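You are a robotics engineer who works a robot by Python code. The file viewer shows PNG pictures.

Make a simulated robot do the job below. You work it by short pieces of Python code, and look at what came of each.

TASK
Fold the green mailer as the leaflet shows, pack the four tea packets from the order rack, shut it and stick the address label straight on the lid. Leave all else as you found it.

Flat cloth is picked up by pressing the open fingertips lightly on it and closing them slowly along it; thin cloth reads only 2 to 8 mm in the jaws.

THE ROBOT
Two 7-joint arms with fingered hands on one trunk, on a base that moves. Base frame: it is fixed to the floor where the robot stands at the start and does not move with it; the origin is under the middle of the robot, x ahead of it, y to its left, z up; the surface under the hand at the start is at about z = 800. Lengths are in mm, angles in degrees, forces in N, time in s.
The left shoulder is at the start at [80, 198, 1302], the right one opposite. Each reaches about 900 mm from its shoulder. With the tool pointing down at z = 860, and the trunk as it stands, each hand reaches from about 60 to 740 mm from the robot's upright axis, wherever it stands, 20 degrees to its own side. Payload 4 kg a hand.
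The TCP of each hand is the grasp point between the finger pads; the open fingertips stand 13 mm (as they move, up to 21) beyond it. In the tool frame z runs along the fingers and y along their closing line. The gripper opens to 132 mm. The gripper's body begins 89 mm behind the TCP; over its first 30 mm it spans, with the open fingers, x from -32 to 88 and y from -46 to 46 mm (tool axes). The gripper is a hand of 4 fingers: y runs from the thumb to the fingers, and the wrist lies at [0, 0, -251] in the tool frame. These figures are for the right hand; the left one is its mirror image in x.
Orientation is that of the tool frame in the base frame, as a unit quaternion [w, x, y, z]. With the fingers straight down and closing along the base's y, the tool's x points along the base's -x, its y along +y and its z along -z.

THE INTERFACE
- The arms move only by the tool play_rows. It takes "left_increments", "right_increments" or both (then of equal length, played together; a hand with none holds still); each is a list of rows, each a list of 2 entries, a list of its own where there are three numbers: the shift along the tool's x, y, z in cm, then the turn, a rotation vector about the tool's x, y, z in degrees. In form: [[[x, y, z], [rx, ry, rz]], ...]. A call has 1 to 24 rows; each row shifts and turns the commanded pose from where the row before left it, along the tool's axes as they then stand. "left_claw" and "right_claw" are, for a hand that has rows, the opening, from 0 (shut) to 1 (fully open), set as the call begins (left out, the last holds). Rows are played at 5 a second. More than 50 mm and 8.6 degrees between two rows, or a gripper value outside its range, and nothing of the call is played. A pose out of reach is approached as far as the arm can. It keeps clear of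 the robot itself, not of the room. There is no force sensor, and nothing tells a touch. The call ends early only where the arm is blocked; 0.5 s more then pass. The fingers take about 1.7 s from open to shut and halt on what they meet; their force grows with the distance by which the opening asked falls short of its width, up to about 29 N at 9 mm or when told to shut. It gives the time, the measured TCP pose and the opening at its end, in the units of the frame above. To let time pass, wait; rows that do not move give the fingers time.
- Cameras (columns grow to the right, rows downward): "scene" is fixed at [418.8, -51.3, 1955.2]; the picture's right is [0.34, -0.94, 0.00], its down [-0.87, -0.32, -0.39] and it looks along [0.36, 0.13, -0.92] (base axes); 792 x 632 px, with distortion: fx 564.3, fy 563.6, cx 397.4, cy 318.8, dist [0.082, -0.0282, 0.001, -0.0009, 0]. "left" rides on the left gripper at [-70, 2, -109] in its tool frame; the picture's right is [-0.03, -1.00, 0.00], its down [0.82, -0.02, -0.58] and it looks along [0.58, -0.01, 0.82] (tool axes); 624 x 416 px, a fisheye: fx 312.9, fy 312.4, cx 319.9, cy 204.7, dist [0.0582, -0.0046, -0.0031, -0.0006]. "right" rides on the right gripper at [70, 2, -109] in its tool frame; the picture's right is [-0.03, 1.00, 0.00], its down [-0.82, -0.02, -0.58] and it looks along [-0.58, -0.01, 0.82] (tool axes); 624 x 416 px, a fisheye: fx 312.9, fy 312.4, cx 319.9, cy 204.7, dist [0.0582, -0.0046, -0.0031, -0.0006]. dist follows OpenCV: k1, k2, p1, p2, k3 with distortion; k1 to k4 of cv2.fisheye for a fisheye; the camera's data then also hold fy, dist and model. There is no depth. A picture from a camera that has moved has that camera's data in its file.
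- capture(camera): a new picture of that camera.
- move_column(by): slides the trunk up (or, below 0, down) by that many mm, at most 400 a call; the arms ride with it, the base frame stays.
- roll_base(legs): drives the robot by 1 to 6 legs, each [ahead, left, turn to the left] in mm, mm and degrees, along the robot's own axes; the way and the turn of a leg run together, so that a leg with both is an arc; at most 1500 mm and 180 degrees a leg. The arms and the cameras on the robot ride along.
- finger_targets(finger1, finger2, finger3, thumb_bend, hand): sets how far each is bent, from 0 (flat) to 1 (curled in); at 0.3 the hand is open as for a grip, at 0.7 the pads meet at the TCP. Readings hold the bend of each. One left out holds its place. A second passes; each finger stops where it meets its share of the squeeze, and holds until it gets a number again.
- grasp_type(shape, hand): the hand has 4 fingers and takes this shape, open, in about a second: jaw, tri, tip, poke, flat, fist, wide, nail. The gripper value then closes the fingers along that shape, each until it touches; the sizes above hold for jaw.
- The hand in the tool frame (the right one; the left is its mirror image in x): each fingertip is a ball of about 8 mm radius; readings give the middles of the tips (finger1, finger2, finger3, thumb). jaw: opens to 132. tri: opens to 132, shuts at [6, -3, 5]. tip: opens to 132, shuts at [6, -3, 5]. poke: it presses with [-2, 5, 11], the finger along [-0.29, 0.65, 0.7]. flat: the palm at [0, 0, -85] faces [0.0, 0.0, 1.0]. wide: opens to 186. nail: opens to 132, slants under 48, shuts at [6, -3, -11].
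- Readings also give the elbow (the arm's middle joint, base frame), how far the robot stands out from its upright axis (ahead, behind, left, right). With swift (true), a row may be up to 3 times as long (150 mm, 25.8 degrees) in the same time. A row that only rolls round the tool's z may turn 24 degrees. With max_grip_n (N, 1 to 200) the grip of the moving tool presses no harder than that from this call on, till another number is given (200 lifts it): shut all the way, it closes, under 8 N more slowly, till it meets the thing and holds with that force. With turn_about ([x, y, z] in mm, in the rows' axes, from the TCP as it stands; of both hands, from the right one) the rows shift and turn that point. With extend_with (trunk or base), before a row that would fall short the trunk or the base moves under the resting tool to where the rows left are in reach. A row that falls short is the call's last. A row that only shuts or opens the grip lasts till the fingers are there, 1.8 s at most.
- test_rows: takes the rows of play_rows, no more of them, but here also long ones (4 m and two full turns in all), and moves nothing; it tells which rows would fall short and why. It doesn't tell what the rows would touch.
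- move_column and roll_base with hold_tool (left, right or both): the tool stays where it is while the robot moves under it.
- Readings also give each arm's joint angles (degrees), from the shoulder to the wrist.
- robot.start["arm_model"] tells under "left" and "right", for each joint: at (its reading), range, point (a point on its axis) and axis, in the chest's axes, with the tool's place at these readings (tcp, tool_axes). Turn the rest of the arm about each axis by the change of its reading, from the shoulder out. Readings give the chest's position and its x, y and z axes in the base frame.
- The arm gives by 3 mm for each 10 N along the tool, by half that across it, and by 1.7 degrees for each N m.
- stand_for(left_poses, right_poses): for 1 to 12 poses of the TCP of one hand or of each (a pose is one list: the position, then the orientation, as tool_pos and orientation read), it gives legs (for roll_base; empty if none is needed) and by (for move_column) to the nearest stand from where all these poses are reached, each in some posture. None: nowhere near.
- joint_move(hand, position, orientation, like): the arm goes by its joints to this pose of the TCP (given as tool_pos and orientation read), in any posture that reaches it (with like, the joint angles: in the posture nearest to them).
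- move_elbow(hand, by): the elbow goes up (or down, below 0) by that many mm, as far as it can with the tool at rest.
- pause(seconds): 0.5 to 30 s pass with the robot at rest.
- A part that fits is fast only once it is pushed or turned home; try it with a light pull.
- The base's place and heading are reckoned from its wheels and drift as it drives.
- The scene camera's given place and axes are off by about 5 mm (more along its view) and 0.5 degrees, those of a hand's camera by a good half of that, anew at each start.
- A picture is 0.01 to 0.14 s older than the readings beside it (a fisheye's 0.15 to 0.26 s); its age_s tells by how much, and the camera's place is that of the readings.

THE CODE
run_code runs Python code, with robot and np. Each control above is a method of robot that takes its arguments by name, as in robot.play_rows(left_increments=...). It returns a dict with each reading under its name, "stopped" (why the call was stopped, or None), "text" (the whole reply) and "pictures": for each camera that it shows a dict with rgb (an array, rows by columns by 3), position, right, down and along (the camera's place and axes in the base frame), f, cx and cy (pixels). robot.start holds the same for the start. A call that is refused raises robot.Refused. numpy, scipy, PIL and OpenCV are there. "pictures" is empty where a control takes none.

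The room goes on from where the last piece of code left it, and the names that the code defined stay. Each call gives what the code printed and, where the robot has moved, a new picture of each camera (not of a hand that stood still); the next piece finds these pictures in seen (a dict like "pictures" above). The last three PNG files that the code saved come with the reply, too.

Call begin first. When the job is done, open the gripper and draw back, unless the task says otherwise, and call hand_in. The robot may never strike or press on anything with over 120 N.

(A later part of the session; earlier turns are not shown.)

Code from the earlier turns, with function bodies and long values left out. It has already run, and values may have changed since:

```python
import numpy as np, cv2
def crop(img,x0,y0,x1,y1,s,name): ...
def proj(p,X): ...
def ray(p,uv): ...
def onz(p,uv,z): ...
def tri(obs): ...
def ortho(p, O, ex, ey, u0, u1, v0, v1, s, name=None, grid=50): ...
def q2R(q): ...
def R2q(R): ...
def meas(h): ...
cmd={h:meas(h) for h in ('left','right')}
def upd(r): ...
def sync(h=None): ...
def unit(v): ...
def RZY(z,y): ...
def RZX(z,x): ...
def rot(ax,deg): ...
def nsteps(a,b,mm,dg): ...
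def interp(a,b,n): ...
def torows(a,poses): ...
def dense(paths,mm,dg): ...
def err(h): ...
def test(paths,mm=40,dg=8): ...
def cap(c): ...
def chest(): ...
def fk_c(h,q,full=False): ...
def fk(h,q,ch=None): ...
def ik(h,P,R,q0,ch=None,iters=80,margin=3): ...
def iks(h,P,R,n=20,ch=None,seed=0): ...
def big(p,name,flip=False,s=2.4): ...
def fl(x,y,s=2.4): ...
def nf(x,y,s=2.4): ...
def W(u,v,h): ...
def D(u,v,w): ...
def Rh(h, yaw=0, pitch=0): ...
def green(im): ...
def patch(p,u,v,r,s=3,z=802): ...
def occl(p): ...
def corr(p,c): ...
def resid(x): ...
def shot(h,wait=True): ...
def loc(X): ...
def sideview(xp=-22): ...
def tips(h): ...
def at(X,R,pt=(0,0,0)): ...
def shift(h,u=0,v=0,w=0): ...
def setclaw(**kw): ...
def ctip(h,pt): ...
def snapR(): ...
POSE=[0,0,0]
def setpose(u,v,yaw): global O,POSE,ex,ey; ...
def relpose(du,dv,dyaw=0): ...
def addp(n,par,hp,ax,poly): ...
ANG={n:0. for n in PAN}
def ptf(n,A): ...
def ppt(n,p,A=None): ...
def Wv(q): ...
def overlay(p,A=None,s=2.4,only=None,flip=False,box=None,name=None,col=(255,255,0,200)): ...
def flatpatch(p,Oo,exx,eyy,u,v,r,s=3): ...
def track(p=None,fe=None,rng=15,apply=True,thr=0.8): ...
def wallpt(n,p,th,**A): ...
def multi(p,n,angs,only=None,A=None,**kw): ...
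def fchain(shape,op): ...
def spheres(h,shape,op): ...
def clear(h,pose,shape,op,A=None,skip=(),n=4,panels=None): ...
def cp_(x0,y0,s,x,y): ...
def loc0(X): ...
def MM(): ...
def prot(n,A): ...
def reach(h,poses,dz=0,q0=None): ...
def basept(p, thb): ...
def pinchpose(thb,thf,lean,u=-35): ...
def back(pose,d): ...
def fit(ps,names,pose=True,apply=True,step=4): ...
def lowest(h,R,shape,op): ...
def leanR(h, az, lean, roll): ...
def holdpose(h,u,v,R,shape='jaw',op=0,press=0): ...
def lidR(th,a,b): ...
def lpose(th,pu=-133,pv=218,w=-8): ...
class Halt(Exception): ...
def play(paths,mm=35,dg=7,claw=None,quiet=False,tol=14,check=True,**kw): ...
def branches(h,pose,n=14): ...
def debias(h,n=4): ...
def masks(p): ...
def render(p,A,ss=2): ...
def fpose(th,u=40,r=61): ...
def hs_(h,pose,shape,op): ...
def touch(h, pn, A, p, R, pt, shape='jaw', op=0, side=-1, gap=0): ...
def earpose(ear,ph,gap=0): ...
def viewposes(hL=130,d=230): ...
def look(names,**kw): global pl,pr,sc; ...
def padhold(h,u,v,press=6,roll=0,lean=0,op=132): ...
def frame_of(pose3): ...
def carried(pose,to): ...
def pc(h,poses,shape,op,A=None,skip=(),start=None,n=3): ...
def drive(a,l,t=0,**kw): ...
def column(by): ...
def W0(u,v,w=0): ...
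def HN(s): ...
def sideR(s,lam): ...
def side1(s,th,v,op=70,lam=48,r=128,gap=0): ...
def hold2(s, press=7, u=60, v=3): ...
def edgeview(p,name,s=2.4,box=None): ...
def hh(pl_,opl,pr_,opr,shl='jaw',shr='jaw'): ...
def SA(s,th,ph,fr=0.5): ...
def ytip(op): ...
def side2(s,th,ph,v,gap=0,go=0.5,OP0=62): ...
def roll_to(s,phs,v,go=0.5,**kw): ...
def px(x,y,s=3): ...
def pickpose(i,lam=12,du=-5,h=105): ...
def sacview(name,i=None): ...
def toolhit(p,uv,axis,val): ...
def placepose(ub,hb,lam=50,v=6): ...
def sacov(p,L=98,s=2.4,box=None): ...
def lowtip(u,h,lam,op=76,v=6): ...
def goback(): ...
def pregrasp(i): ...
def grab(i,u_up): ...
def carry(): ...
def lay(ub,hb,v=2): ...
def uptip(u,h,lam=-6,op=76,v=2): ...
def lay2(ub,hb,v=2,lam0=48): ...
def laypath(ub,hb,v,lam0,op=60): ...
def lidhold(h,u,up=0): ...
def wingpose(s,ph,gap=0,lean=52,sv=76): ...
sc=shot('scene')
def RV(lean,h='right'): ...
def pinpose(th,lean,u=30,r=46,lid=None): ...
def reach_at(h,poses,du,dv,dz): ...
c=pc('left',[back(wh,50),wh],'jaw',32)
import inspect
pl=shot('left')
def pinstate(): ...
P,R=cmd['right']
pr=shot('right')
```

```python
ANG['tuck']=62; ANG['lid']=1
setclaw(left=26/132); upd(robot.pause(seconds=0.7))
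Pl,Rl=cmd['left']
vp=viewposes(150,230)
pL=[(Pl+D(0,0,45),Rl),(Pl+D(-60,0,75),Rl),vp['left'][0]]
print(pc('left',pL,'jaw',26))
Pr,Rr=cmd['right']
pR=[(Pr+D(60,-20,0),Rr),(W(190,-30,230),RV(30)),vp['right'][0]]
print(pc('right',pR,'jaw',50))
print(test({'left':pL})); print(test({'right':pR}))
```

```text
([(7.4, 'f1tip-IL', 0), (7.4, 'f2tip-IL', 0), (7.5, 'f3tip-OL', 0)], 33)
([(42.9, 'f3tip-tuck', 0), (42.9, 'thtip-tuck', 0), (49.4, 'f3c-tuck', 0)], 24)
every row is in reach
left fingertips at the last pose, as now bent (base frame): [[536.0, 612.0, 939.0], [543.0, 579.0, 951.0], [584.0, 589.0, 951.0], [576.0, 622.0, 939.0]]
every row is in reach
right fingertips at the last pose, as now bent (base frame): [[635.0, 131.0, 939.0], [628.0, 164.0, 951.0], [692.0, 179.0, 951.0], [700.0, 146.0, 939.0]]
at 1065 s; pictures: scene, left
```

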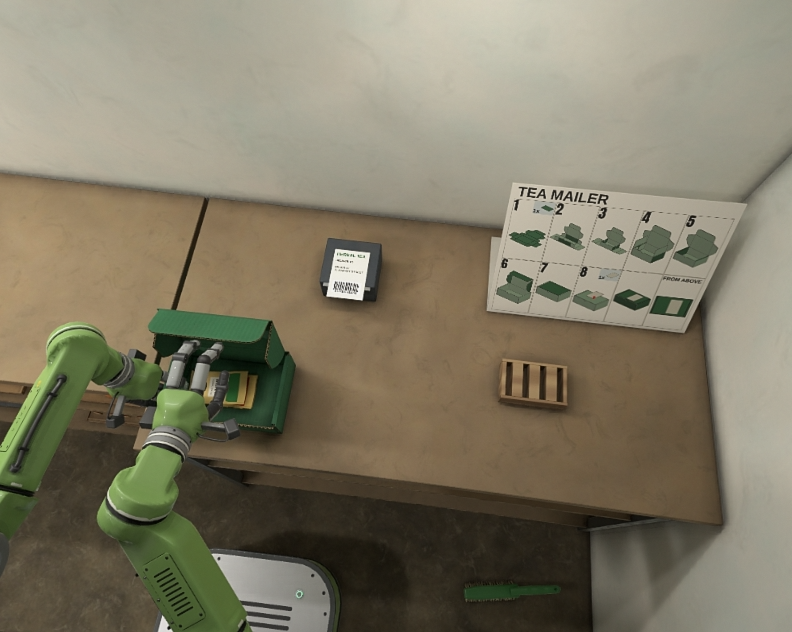

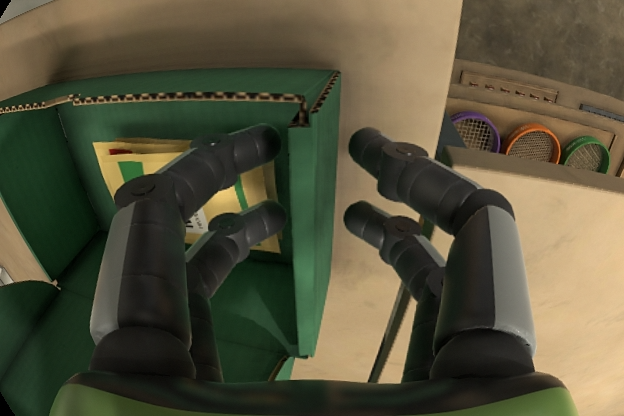

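```python
play({'right':pR},mm=25)
play({'left':pL},mm=20)
setclaw(left=1,right=1)
sync(); debias()
look(['F','B','lid','tuck'])
print(ANG,POSE)
overlay(pl,s=2,name='c1.png'); overlay(pr,s=2,name='c2.png')
c=proj(sc,W(0,0,40))[0]
overlay(sc,s=4,box=(c[0]-140,c[1]-130,c[0]+150,c[1]+90),name='c3.png')
```

```text
right at [228.1  -0.4 149.8] err [-2.  -0.5 -0.2] [ 0.3 -0.1  0.1] open 51.0
left at [-230.6   -0.7  149.9] err [-0.7 -0.7 -0.1] [-0.  -0.3 -0.1] open 26.6
Traceback (most recent call last):
  File "code173", line 4, in <module>
    sync(); debias()
            ~~~~~~^^
TypeError: debias() missing 1 required positional argument: 'h'
at 1075 s; pictures: scene, right, left
```

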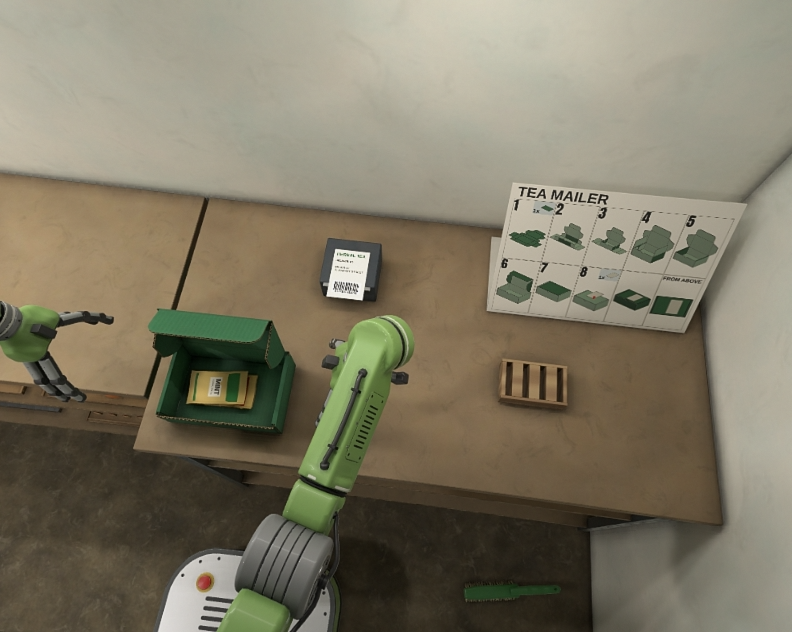

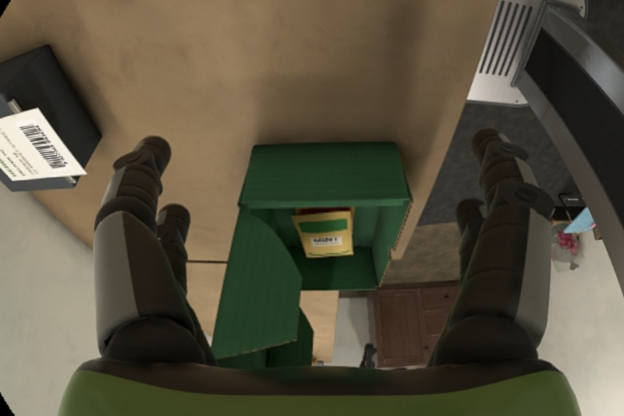

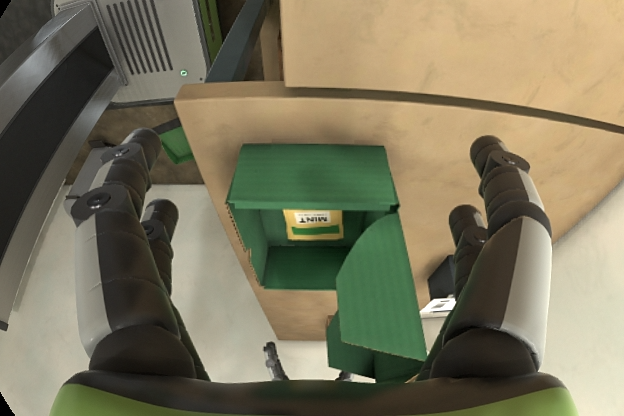

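```python
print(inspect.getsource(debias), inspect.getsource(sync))
for h in ('left','right'): debias(h)
look(['F','B','lid','tuck'])
print(ANG,POSE)
overlay(pl,s=3.4,box=(160,80,480,400),name='c1.png'); overlay(pr,s=3.4,box=(160,80,480,400),name='c2.png')
c=proj(sc,W(0,0,40))[0]
overlay(sc,s=4,box=(c[0]-140,c[1]-130,c[0]+150,c[1]+90),name='c3.png')
```

```text
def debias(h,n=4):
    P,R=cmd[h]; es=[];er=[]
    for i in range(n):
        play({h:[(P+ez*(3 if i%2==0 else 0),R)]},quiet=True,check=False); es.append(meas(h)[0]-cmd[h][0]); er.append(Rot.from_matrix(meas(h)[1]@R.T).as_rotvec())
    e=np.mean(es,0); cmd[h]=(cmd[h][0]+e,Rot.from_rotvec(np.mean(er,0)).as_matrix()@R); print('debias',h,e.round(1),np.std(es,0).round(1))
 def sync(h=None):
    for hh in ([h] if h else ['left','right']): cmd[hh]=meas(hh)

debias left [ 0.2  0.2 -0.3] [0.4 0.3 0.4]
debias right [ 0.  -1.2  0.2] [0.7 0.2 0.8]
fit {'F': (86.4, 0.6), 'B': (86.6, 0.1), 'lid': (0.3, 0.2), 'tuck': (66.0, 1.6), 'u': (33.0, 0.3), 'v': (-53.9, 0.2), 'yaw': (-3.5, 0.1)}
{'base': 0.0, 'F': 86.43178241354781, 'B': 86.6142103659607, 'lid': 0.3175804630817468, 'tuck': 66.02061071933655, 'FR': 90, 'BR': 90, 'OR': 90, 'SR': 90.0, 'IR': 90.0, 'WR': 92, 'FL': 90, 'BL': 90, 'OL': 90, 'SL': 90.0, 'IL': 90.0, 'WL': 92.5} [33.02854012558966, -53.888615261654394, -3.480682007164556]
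at 1079 s; pictures: scene, c1.png, c2.png, c3.png
```

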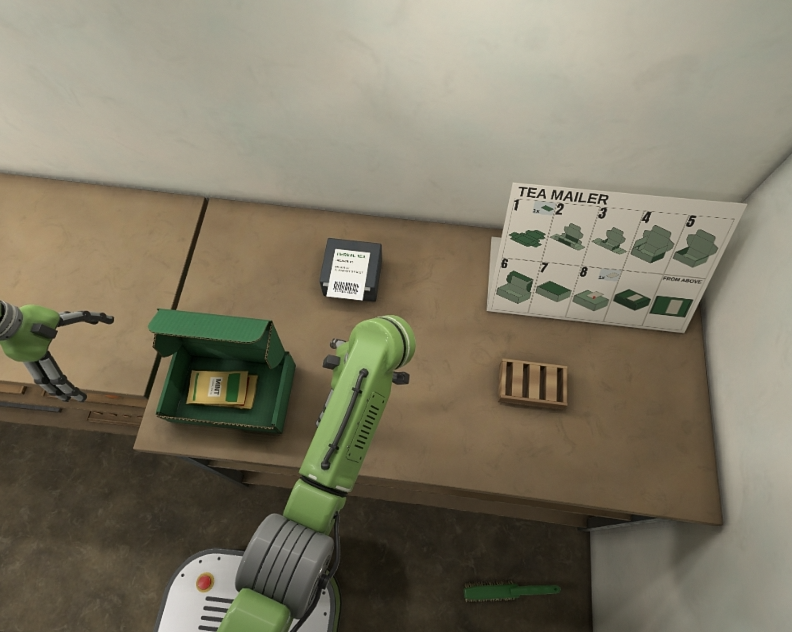

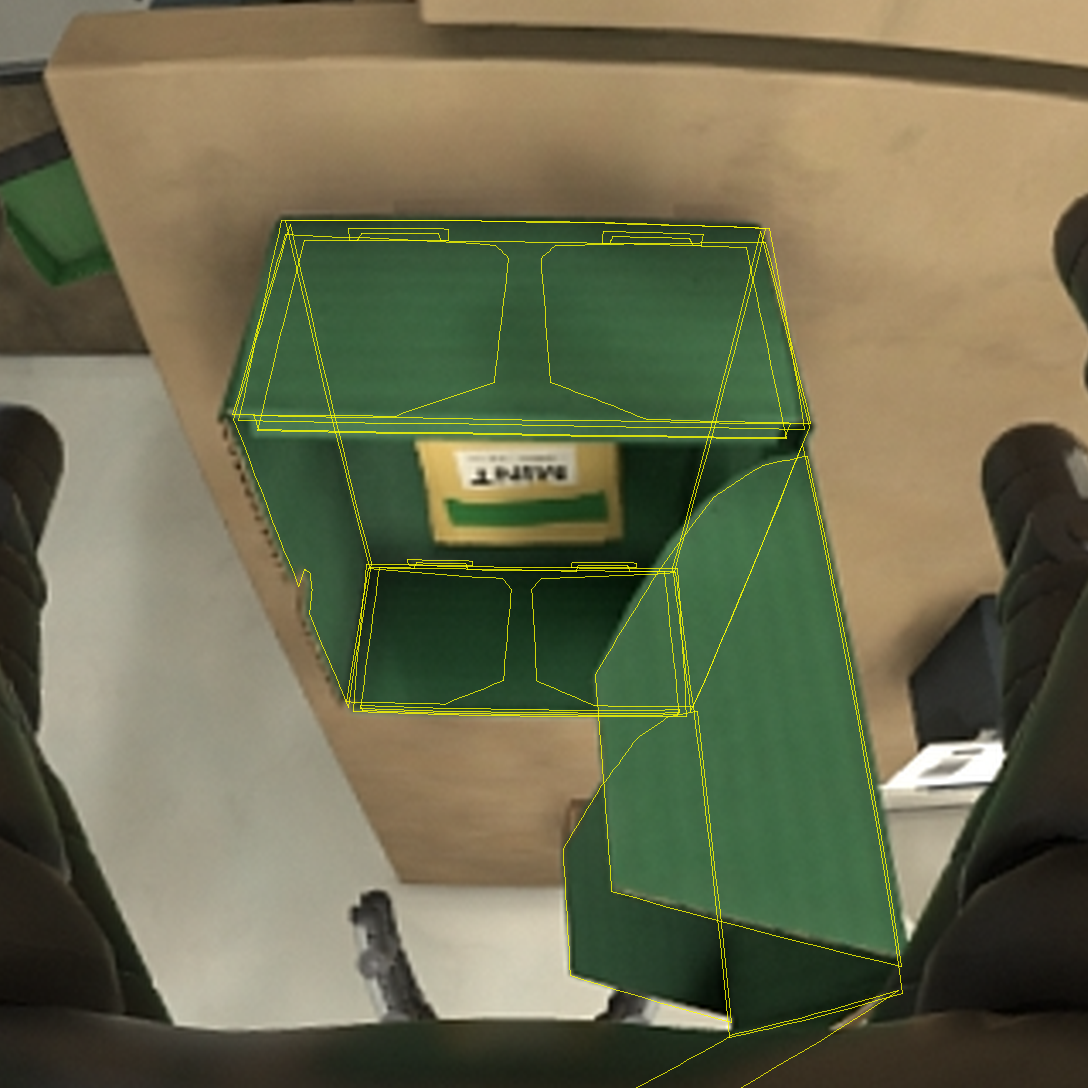

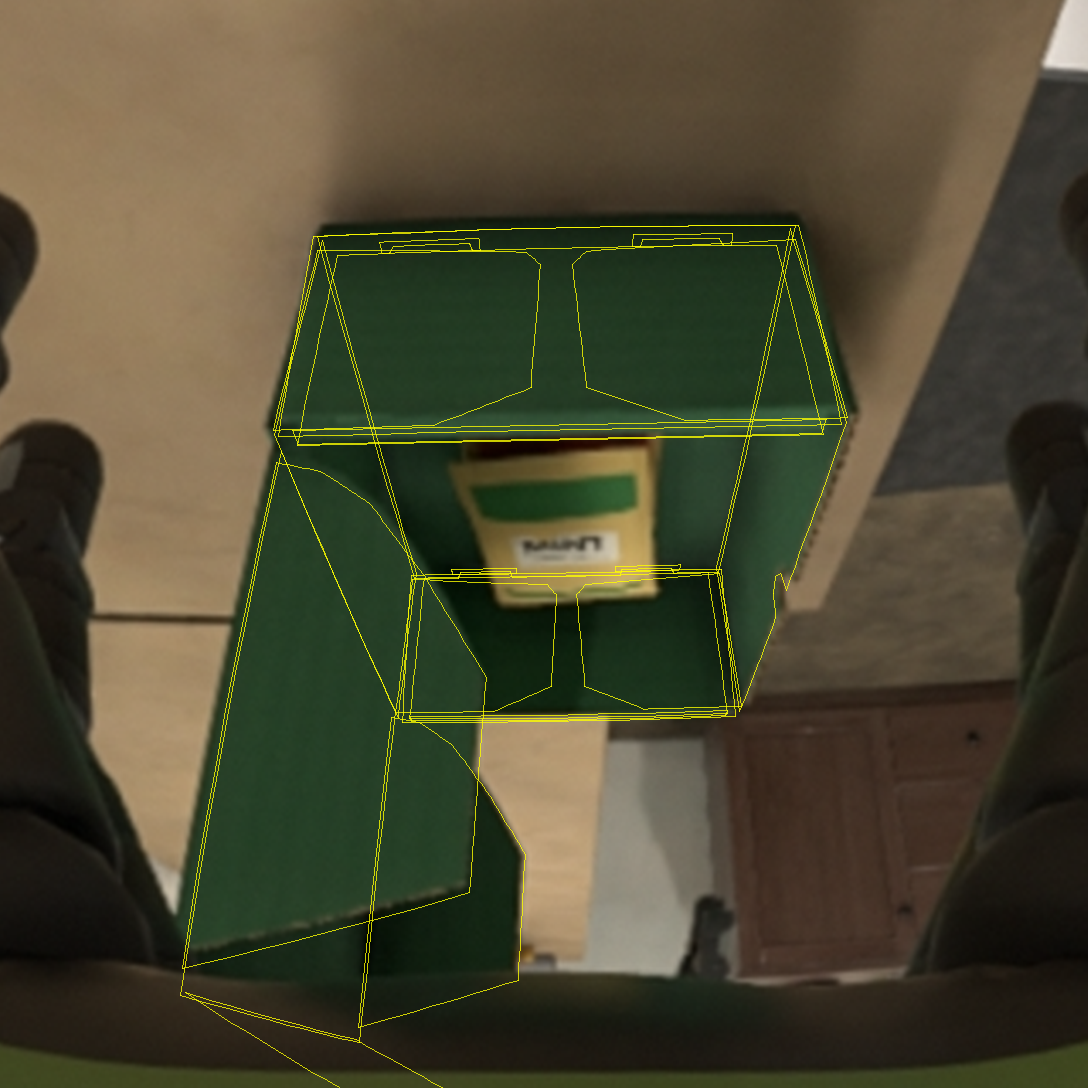

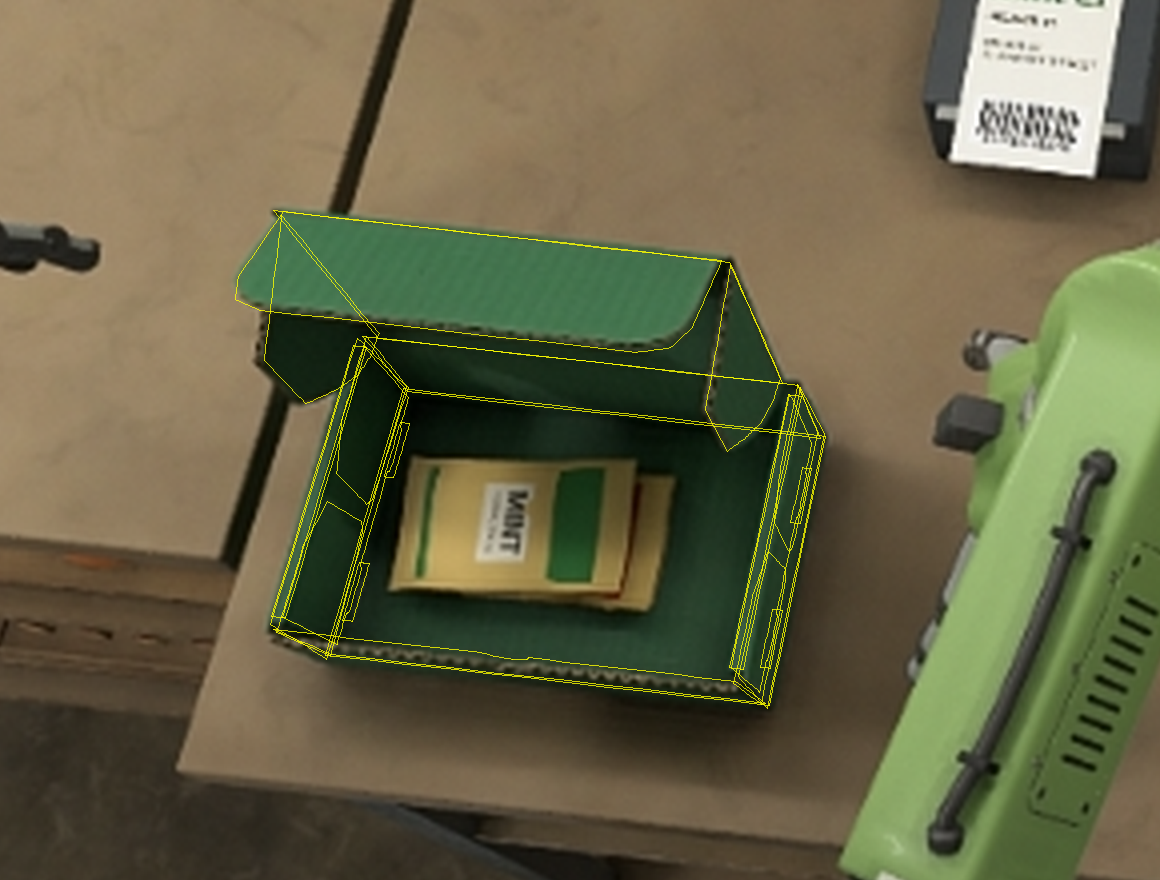

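```python
ANG['tuck']=62
OPV=70
def vpose(lid,th,r,lean,gap=0,u=0,op=OPV):
    return at(Wv(ppt('tuck',(u,283+r,-8.0-gap),{'lid':lid,'tuck':th})),RV(lean),(0,ytip(op),5))
def rroll(lid,th,lean,r0=51):
    return r0-8*np.radians((lid+th-lean)-(62-6))
KEY=[(0.3,62),(3,75),(8,85),(14,87),(20,88),(27,89),(35,90),(40,90),(45,90),(50,92),(55,95),(60,98),(64,100),(67,100)]
LEAN=6
VP=[vpose(l,t,rroll(l,t,LEAN),LEAN) for l,t in KEY]
for (l,t),p in zip(KEY,VP):
    A={'lid':l,'tuck':t}
    print(l,t,round(rroll(l,t,LEAN),1),loc(p[0]),'tip',ppt('tuck',(0,347,0),A).round(1),clear('right',p,'jaw',OPV,A,skip=('tip-tuck',),n=3))
app=[(W(200,40,270),RV(LEAN)),(VP[0][0]+D(0,0,28),RV(LEAN))]
print(pc('right',app,'jaw',OPV))
print(test({'right':app+VP}))
print(reach('right',app+VP[::3]))
print(ppt('F',(0,-143,2.3)),ppt('lid',(0,143,1)))
```

```text
0.3 62 51.0 [  0.   86.5 255.7] tip [  0.   29.  246.1] [(1.9, 'f1c-tuck'), (1.9, 'f2c-tuck'), (6.0, 'f1b-tuck')]
3 75 48.8 [  0.   74.3 243.5] tip [  0.   15.2 230.3] [(3.6, 'f1c-tuck'), (3.6, 'f2c-tuck'), (9.8, 'f1b-tuck')]
8 85 46.7 [  0.   60.1 230.7] tip [  0.    0.5 213.4] [(4.9, 'f1c-tuck'), (4.9, 'f2c-tuck'), (13.7, 'f1b-tuck')]
14 87 45.6 [  0.   45.8 222.3] tip [  0.  -13.6 202.5] [(5.5, 'f1c-tuck'), (5.5, 'f2c-tuck'), (15.5, 'f1b-tuck')]
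20 88 44.6 [  0.   32.5 213.5] tip [  0.  -26.5 191.4] [(5.9, 'f1c-tuck'), (5.9, 'f2c-tuck'), (16.8, 'f1b-tuck')]
27 89 43.5 [  0.   18.3 201.7] tip [  0.  -39.8 177. ] [(6.3, 'f1c-tuck'), (6.3, 'f2c-tuck'), (18.0, 'f1b-tuck')]
35 90 42.2 [  0.    3.9 186.6] tip [  0.  -52.7 158.9] [(6.6, 'f1c-tuck'), (6.6, 'f2c-tuck'), (18.8, 'f1b-tuck')]
40 90 41.5 [  0.   -4.2 176.7] tip [  0.  -59.7 147.4] [(6.7, 'f1c-tuck'), (6.7, 'f2c-tuck'), (19.1, 'f1b-tuck')]
45 90 40.8 [  0.  -11.5 166.1] tip [  0.  -65.8 135.3] [(6.7, 'f1c-tuck'), (6.7, 'f2c-tuck'), (19.2, 'f1b-tuck')]
50 92 39.8 [  0.  -16.9 154.1] tip [  0.  -69.1 121.2] [(6.7, 'f1c-tuck'), (6.7, 'f2c-tuck'), (16.2, 'f3tip-lid')]
55 95 38.7 [  0.  -20.6 141.4] tip [  0.  -70.1 106.4] [(6.5, 'f1c-tuck'), (6.5, 'f2c-tuck'), (11.8, 'f3tip-lid')]
60 98 37.6 [  0.  -23.2 128.8] tip [  0.  -69.5  92. ] [(6.2, 'f1c-tuck'), (6.2, 'f2c-tuck'), (7.1, 'f3tip-lid')]
64 100 36.8 [  0.  -24.7 118.9] tip [  0.  -68.5  81. ] [(3.0, 'f3tip-lid'), (3.0, 'thtip-lid'), (6.0, 'f1c-tuck')]
67 100 36.3 [  0.  -26.3 111.7] tip [  0.  -68.7  73.5] [(-0.3, 'f3tip-lid'), (-0.3, 'thtip-lid'), (5.8, 'f1c-tuck')]
([(14.7, 'f2tip-tuck', 20), (16.0, 'f1tip-tuck', 22), (20.7, 'f2c-tuck', 21)], 29)
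every row is in reach
right fingertips at the last pose, as now bent (base frame): [[520.0, 336.0, 898.0], [512.0, 371.0, 898.0], [655.0, 404.0, 913.0], [663.0, 369.0, 913.0]]
[(0.0, [-1, 0, 85, 30, 54, -140, -126]), (0.1, [-22, 29, 64, 17, 45, -130, -112]), (0.0, [-22, 27, 62, 19, 42, -127, -114]), (0.0, [-24, 12, 70, 25, 42, -126, -113]), (0.0, [-26, -2, 76, 31, 40, -124, -112]), (0.0, [-27, -8, 75, 35, 38, -120, -113]), (0.0, [-27, -9, 71, 37, 35, -114, -116])]
[  0.         -74.65245829  72.44229844] [ 0.         75.72270353 72.3751972 ]
at 1079 s; pictures: scene
```

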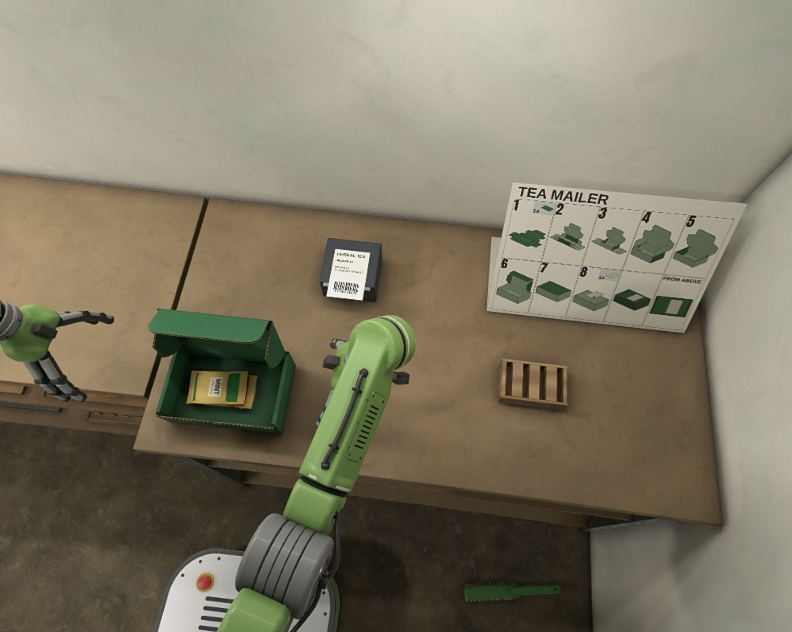

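```python
LV=(W(-235,0,150),leanR('left',180,42,-90))
print(pc('left',[LV],'jaw',132))
play({'left':[LV]},mm=20,dg=5)
play({'right':[(W(215,20,230),leanR('right',0,8,90)),(W(170,60,300),RV(LEAN)),(W(0,92,295),RV(LEAN))]},mm=25,claw={'right':OPV/132})
play({'right':[vpose(0.3,62,51,LEAN,gap=8)]},mm=10)
print(tips('right'))
pl=shot('left'); pr=shot('right',False)
overlay(pl,s=2,only=['lid','tuck','B','WL','F'],name='c1.png'); overlay(pr,s=2,only=['lid','tuck','B','WR','F'],name='c2.png')
```

```text
([(103.6, 'f3tip-lid', 0), (106.2, 'f3c-lid', 0), (110.4, 'f3b-lid', 0)], 6)
left at [-234.3   -0.9  149.9] err [ 0.7 -0.9 -0.1] [-0.1  0.   0.1] open 130.8
right at [  0.7  94.9 293.6] err [ 0.7  2.9 -1.4] [-0.3 -0.2  0. ] open 69.4
right at [  2.4  92.4 260.9] err [ 2.5  1.8 -1.6] [-0.3 -0.2  0. ] open 69.4
[[ 20.5  50.8 251.2]
 [-14.7  52.1 251.1]
 [-15.9 135.8 260.7]
 [ 20.7 135.2 261.2]]
at 1087 s; pictures: scene, right, left, c1.png, c2.png
```

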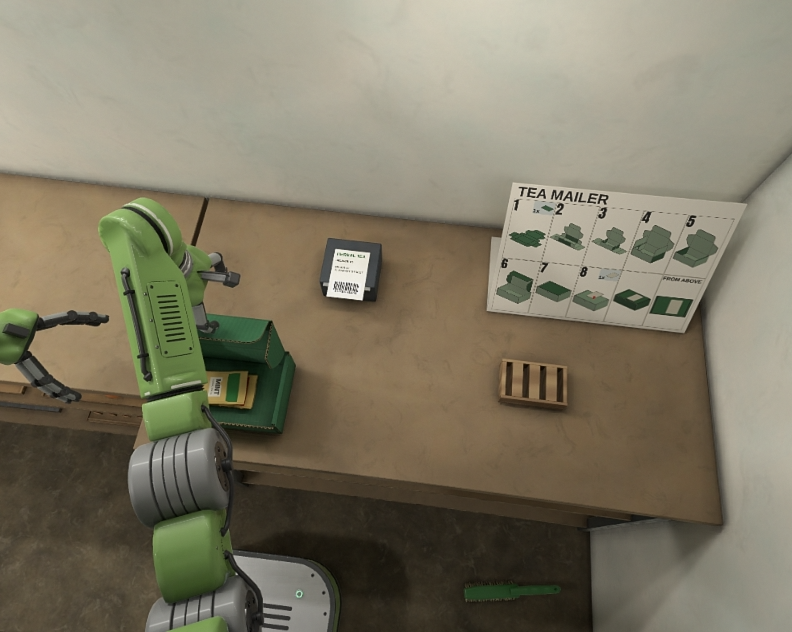

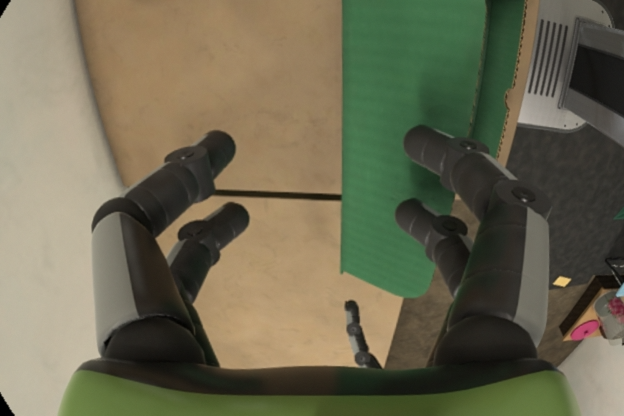

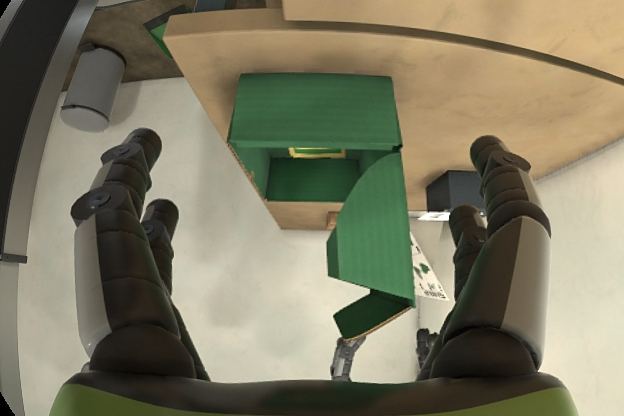

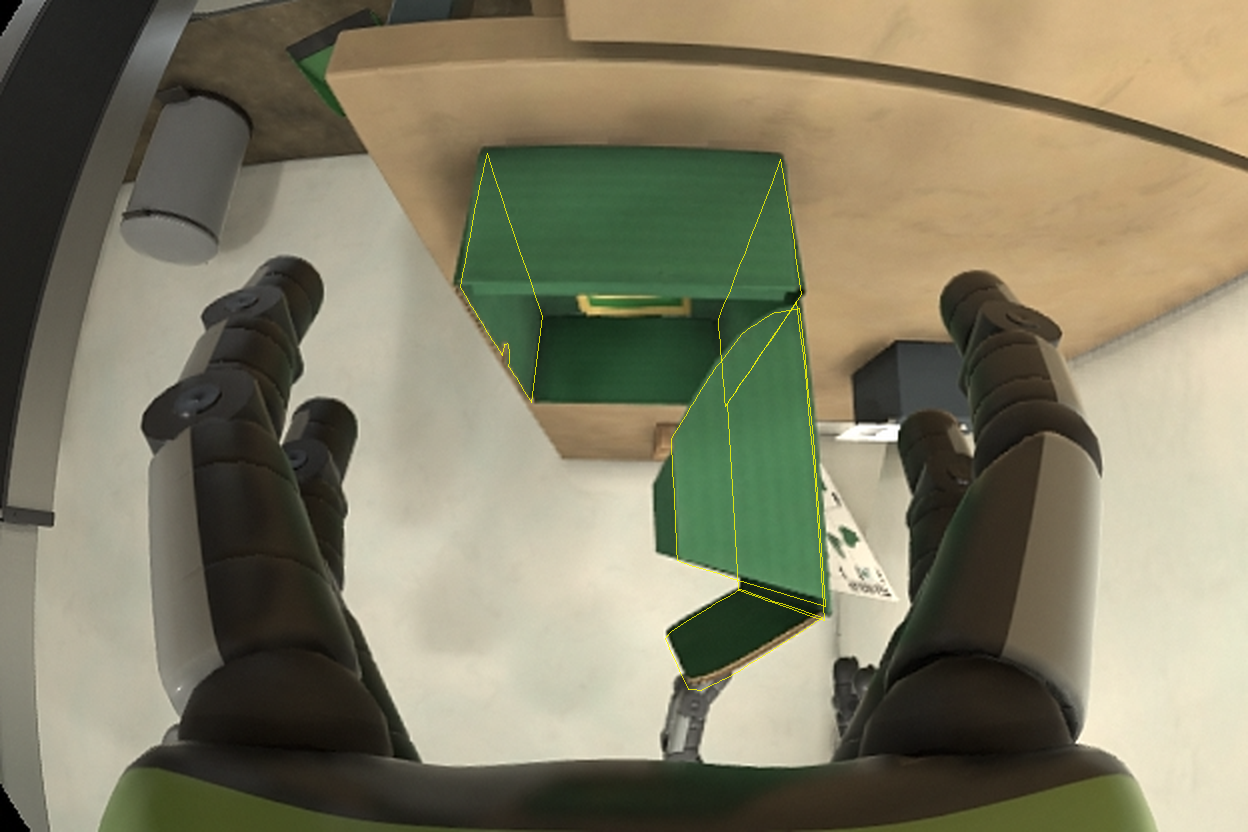

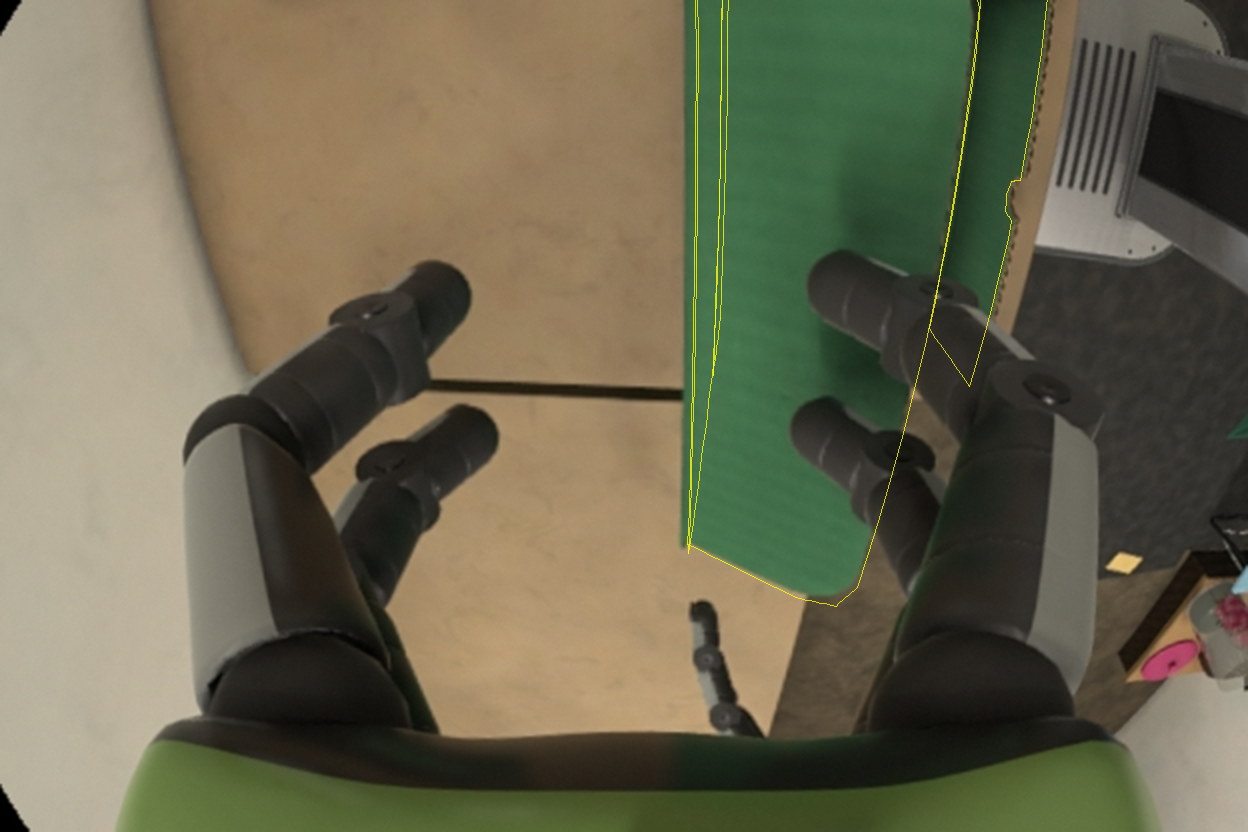

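```python
debias('right',2)
def side(A,name='c1.png',only=('lid','tuck','B','WL','F','OL'),box=(190,50,450,370),s=3.5):
    global pl
    pl=shot('left'); overlay(pl,A,s=s,only=list(only),box=box,name=name)
play({'right':VP[:4]},mm=5,dg=2)
print(tips('right'))
side({'lid':14,'tuck':87})
```

```text
debias right [ 1.1 -1.3 -1.1] [0.1 0.6 0.2]
right at [ -0.6  45.5 223.2] err [-0.6 -0.4  0.9] [0.1 0.3 0.2] open 70.1
[[ 17.5   2.2 213.2]
 [-19.    2.7 213.7]
 [-19.   88.8 222.9]
 [ 17.6  88.3 223.1]]
at 1092 s; pictures: scene, right, c1.png
```

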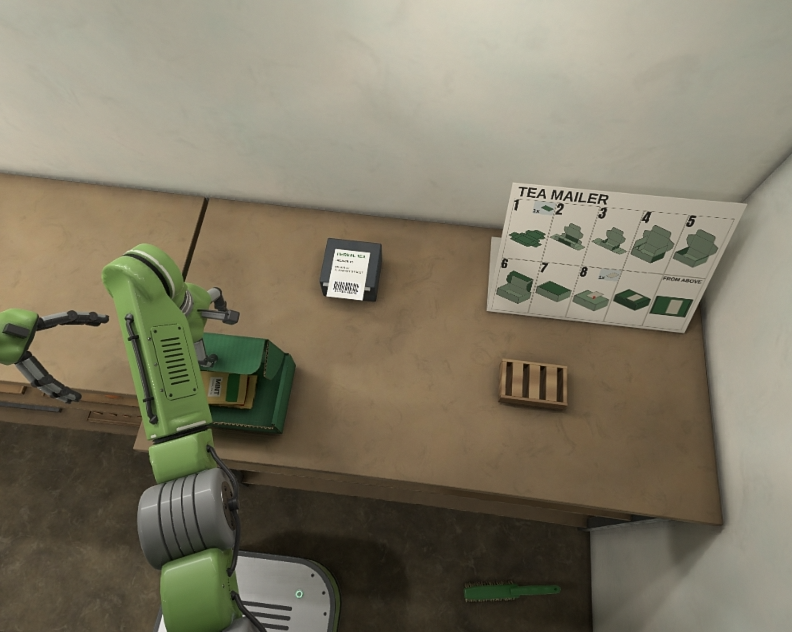

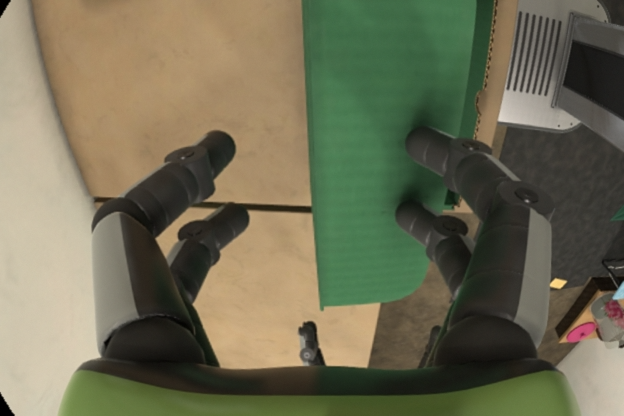

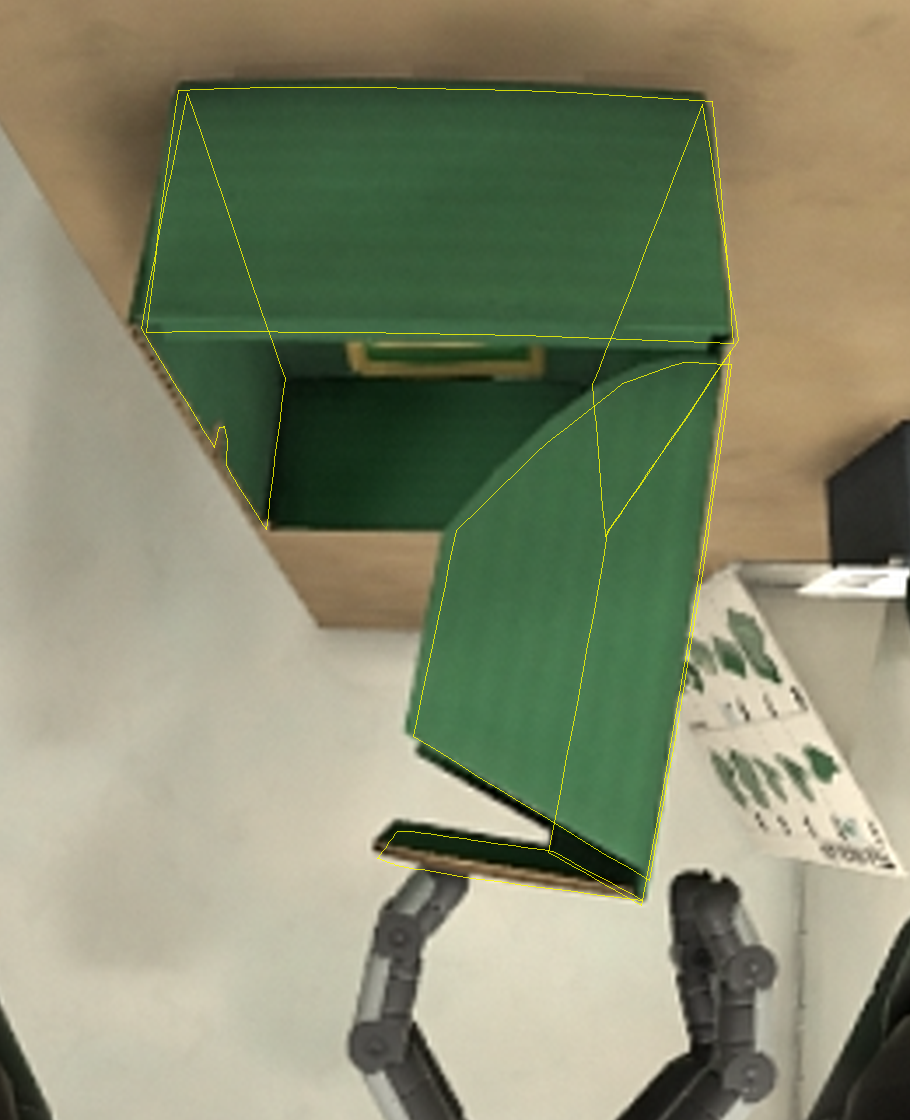

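```python
play({'right':VP[4:7]},mm=5,dg=2)
print(tips('right'))
side({'lid':35,'tuck':90})
sc=shot('scene'); c=proj(sc,W(0,0,40))[0]
overlay(sc,{'lid':35,'tuck':90},s=5,only=['base'],box=(c[0]-100,c[1]-100,c[0]+110,c[1]+70),name='c2.png')
```

```text
right at [ -1.8   4.9 188.9] err [-1.8  0.9  2.3] [0.2 0.4 0. ] open 69.7
[[ 16.9 -37.3 180.3]
 [-20.4 -37.8 179.5]
 [-20.1  48.2 188.5]
 [ 16.5  47.7 188.7]]
at 1096 s; pictures: scene, right, c1.png, c2.png
```

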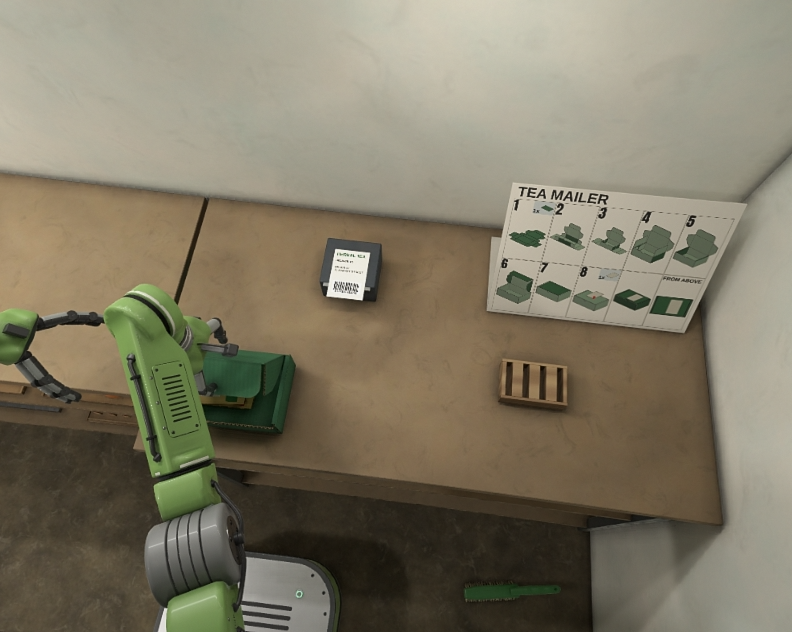

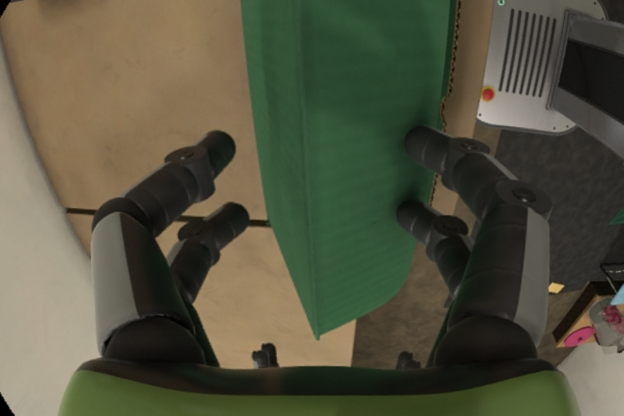

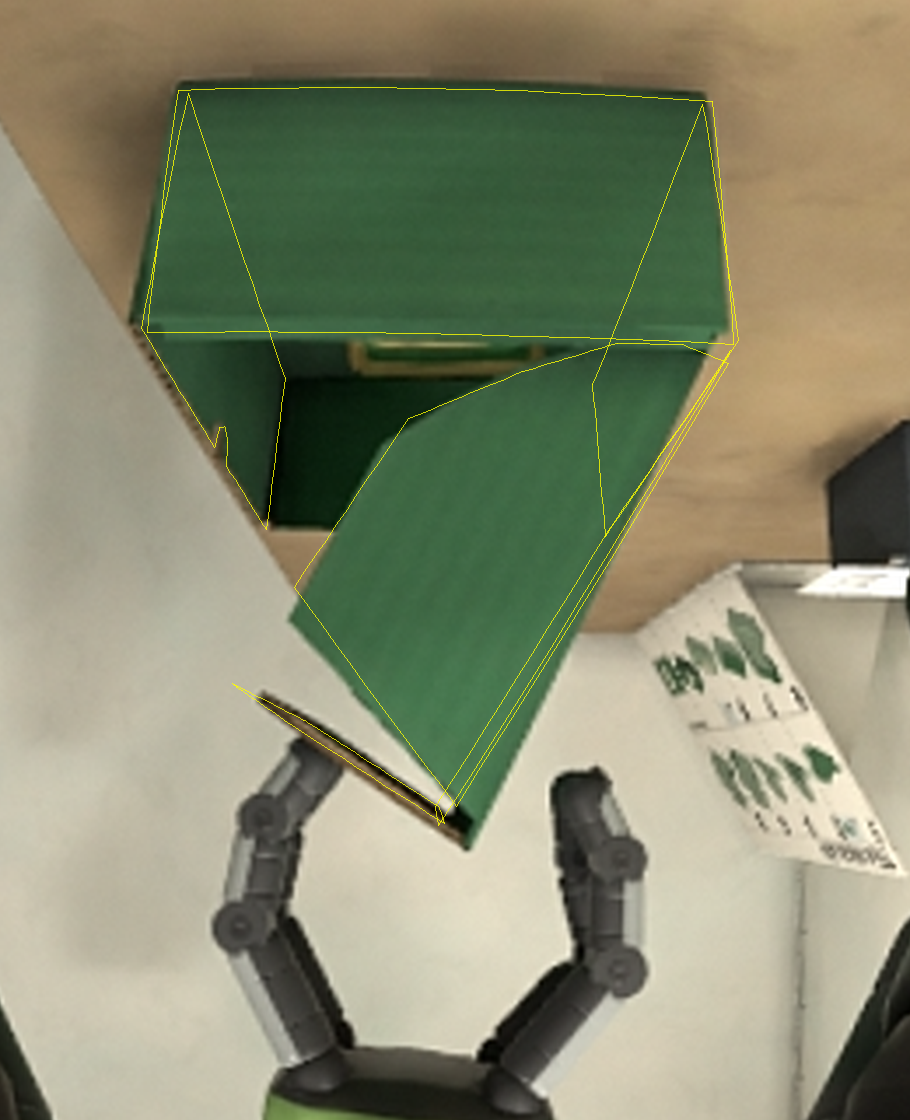

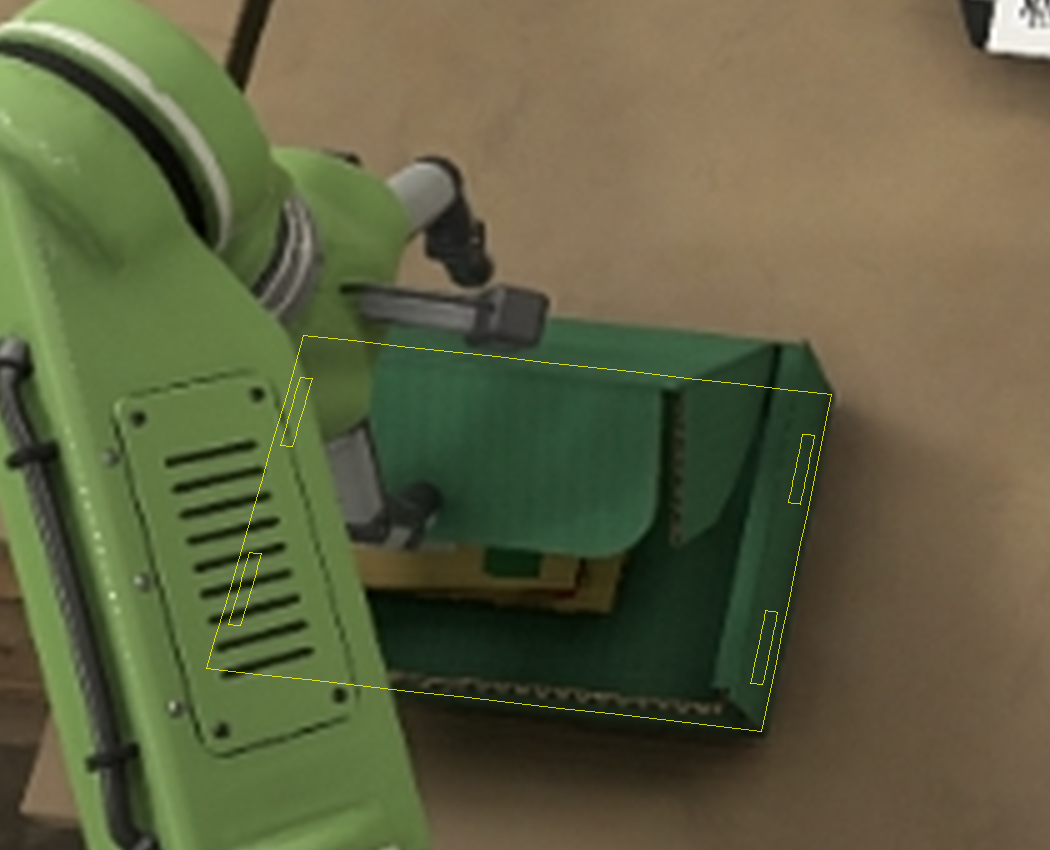

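```python
from scipy.optimize import least_squares
def sidefit(p,obs,box=(190,50),s=3.5,x0=None,names=('B','lid','tuck')):
    def f(x):
        A=dict(zip(names,x)); r=[]
        for pn,pt,uv in obs:
            q=(proj(p,Wv(ppt(pn,pt,A)))[0]+.5-np.array(box))*s-.5; r+=list(q-np.array(uv))
        return np.array(r)
    o=least_squares(f,x0 or [90,30,95]); print(dict(zip(names,o.x.round(1))),o.fun.round(0)); return dict(zip(names,o.x))
A=sidefit(pl,[('lid',(-102,283,0),(469,848)),('WL',(-163,254,1),(289,620)),('tuck',(-80,347,1),(257,694)),('lid',(-102,146,0),(708,362))])
overlay(pl,A,s=3.5,only=['lid','tuck','B','WL','F','OL'],box=(190,50,450,370),name='c1.png')
def fingeron(A,h='right'):
    T=tips(h); Rp,t=ptf('tuck',{**ANG,**A}); n=(T[:2].mean(0)-t)@Rp; Rp,t=ptf('lid',{**ANG,**A}); f=(T[2:].mean(0)-t)@Rp
    print('near r %.1f gap %.1f | far s %.1f gap %.1f'%(n[1]-283,-n[2]-8,f[1]-143,-f[2]-8))
fingeron(A)
pr=shot('right'); overlay(pr,A,s=2,only=['lid','tuck','B','F'],name='c2.png')
```

```text
{'B': np.float64(91.1), 'lid': np.float64(25.9), 'tuck': np.float64(98.9)} [-5.  6.  2.  2. -0. -0.  4.  1.]
near r 46.0 gap 2.9 | far s 113.5 gap 23.9
at 1096 s; pictures: scene, c1.png, c2.png
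```

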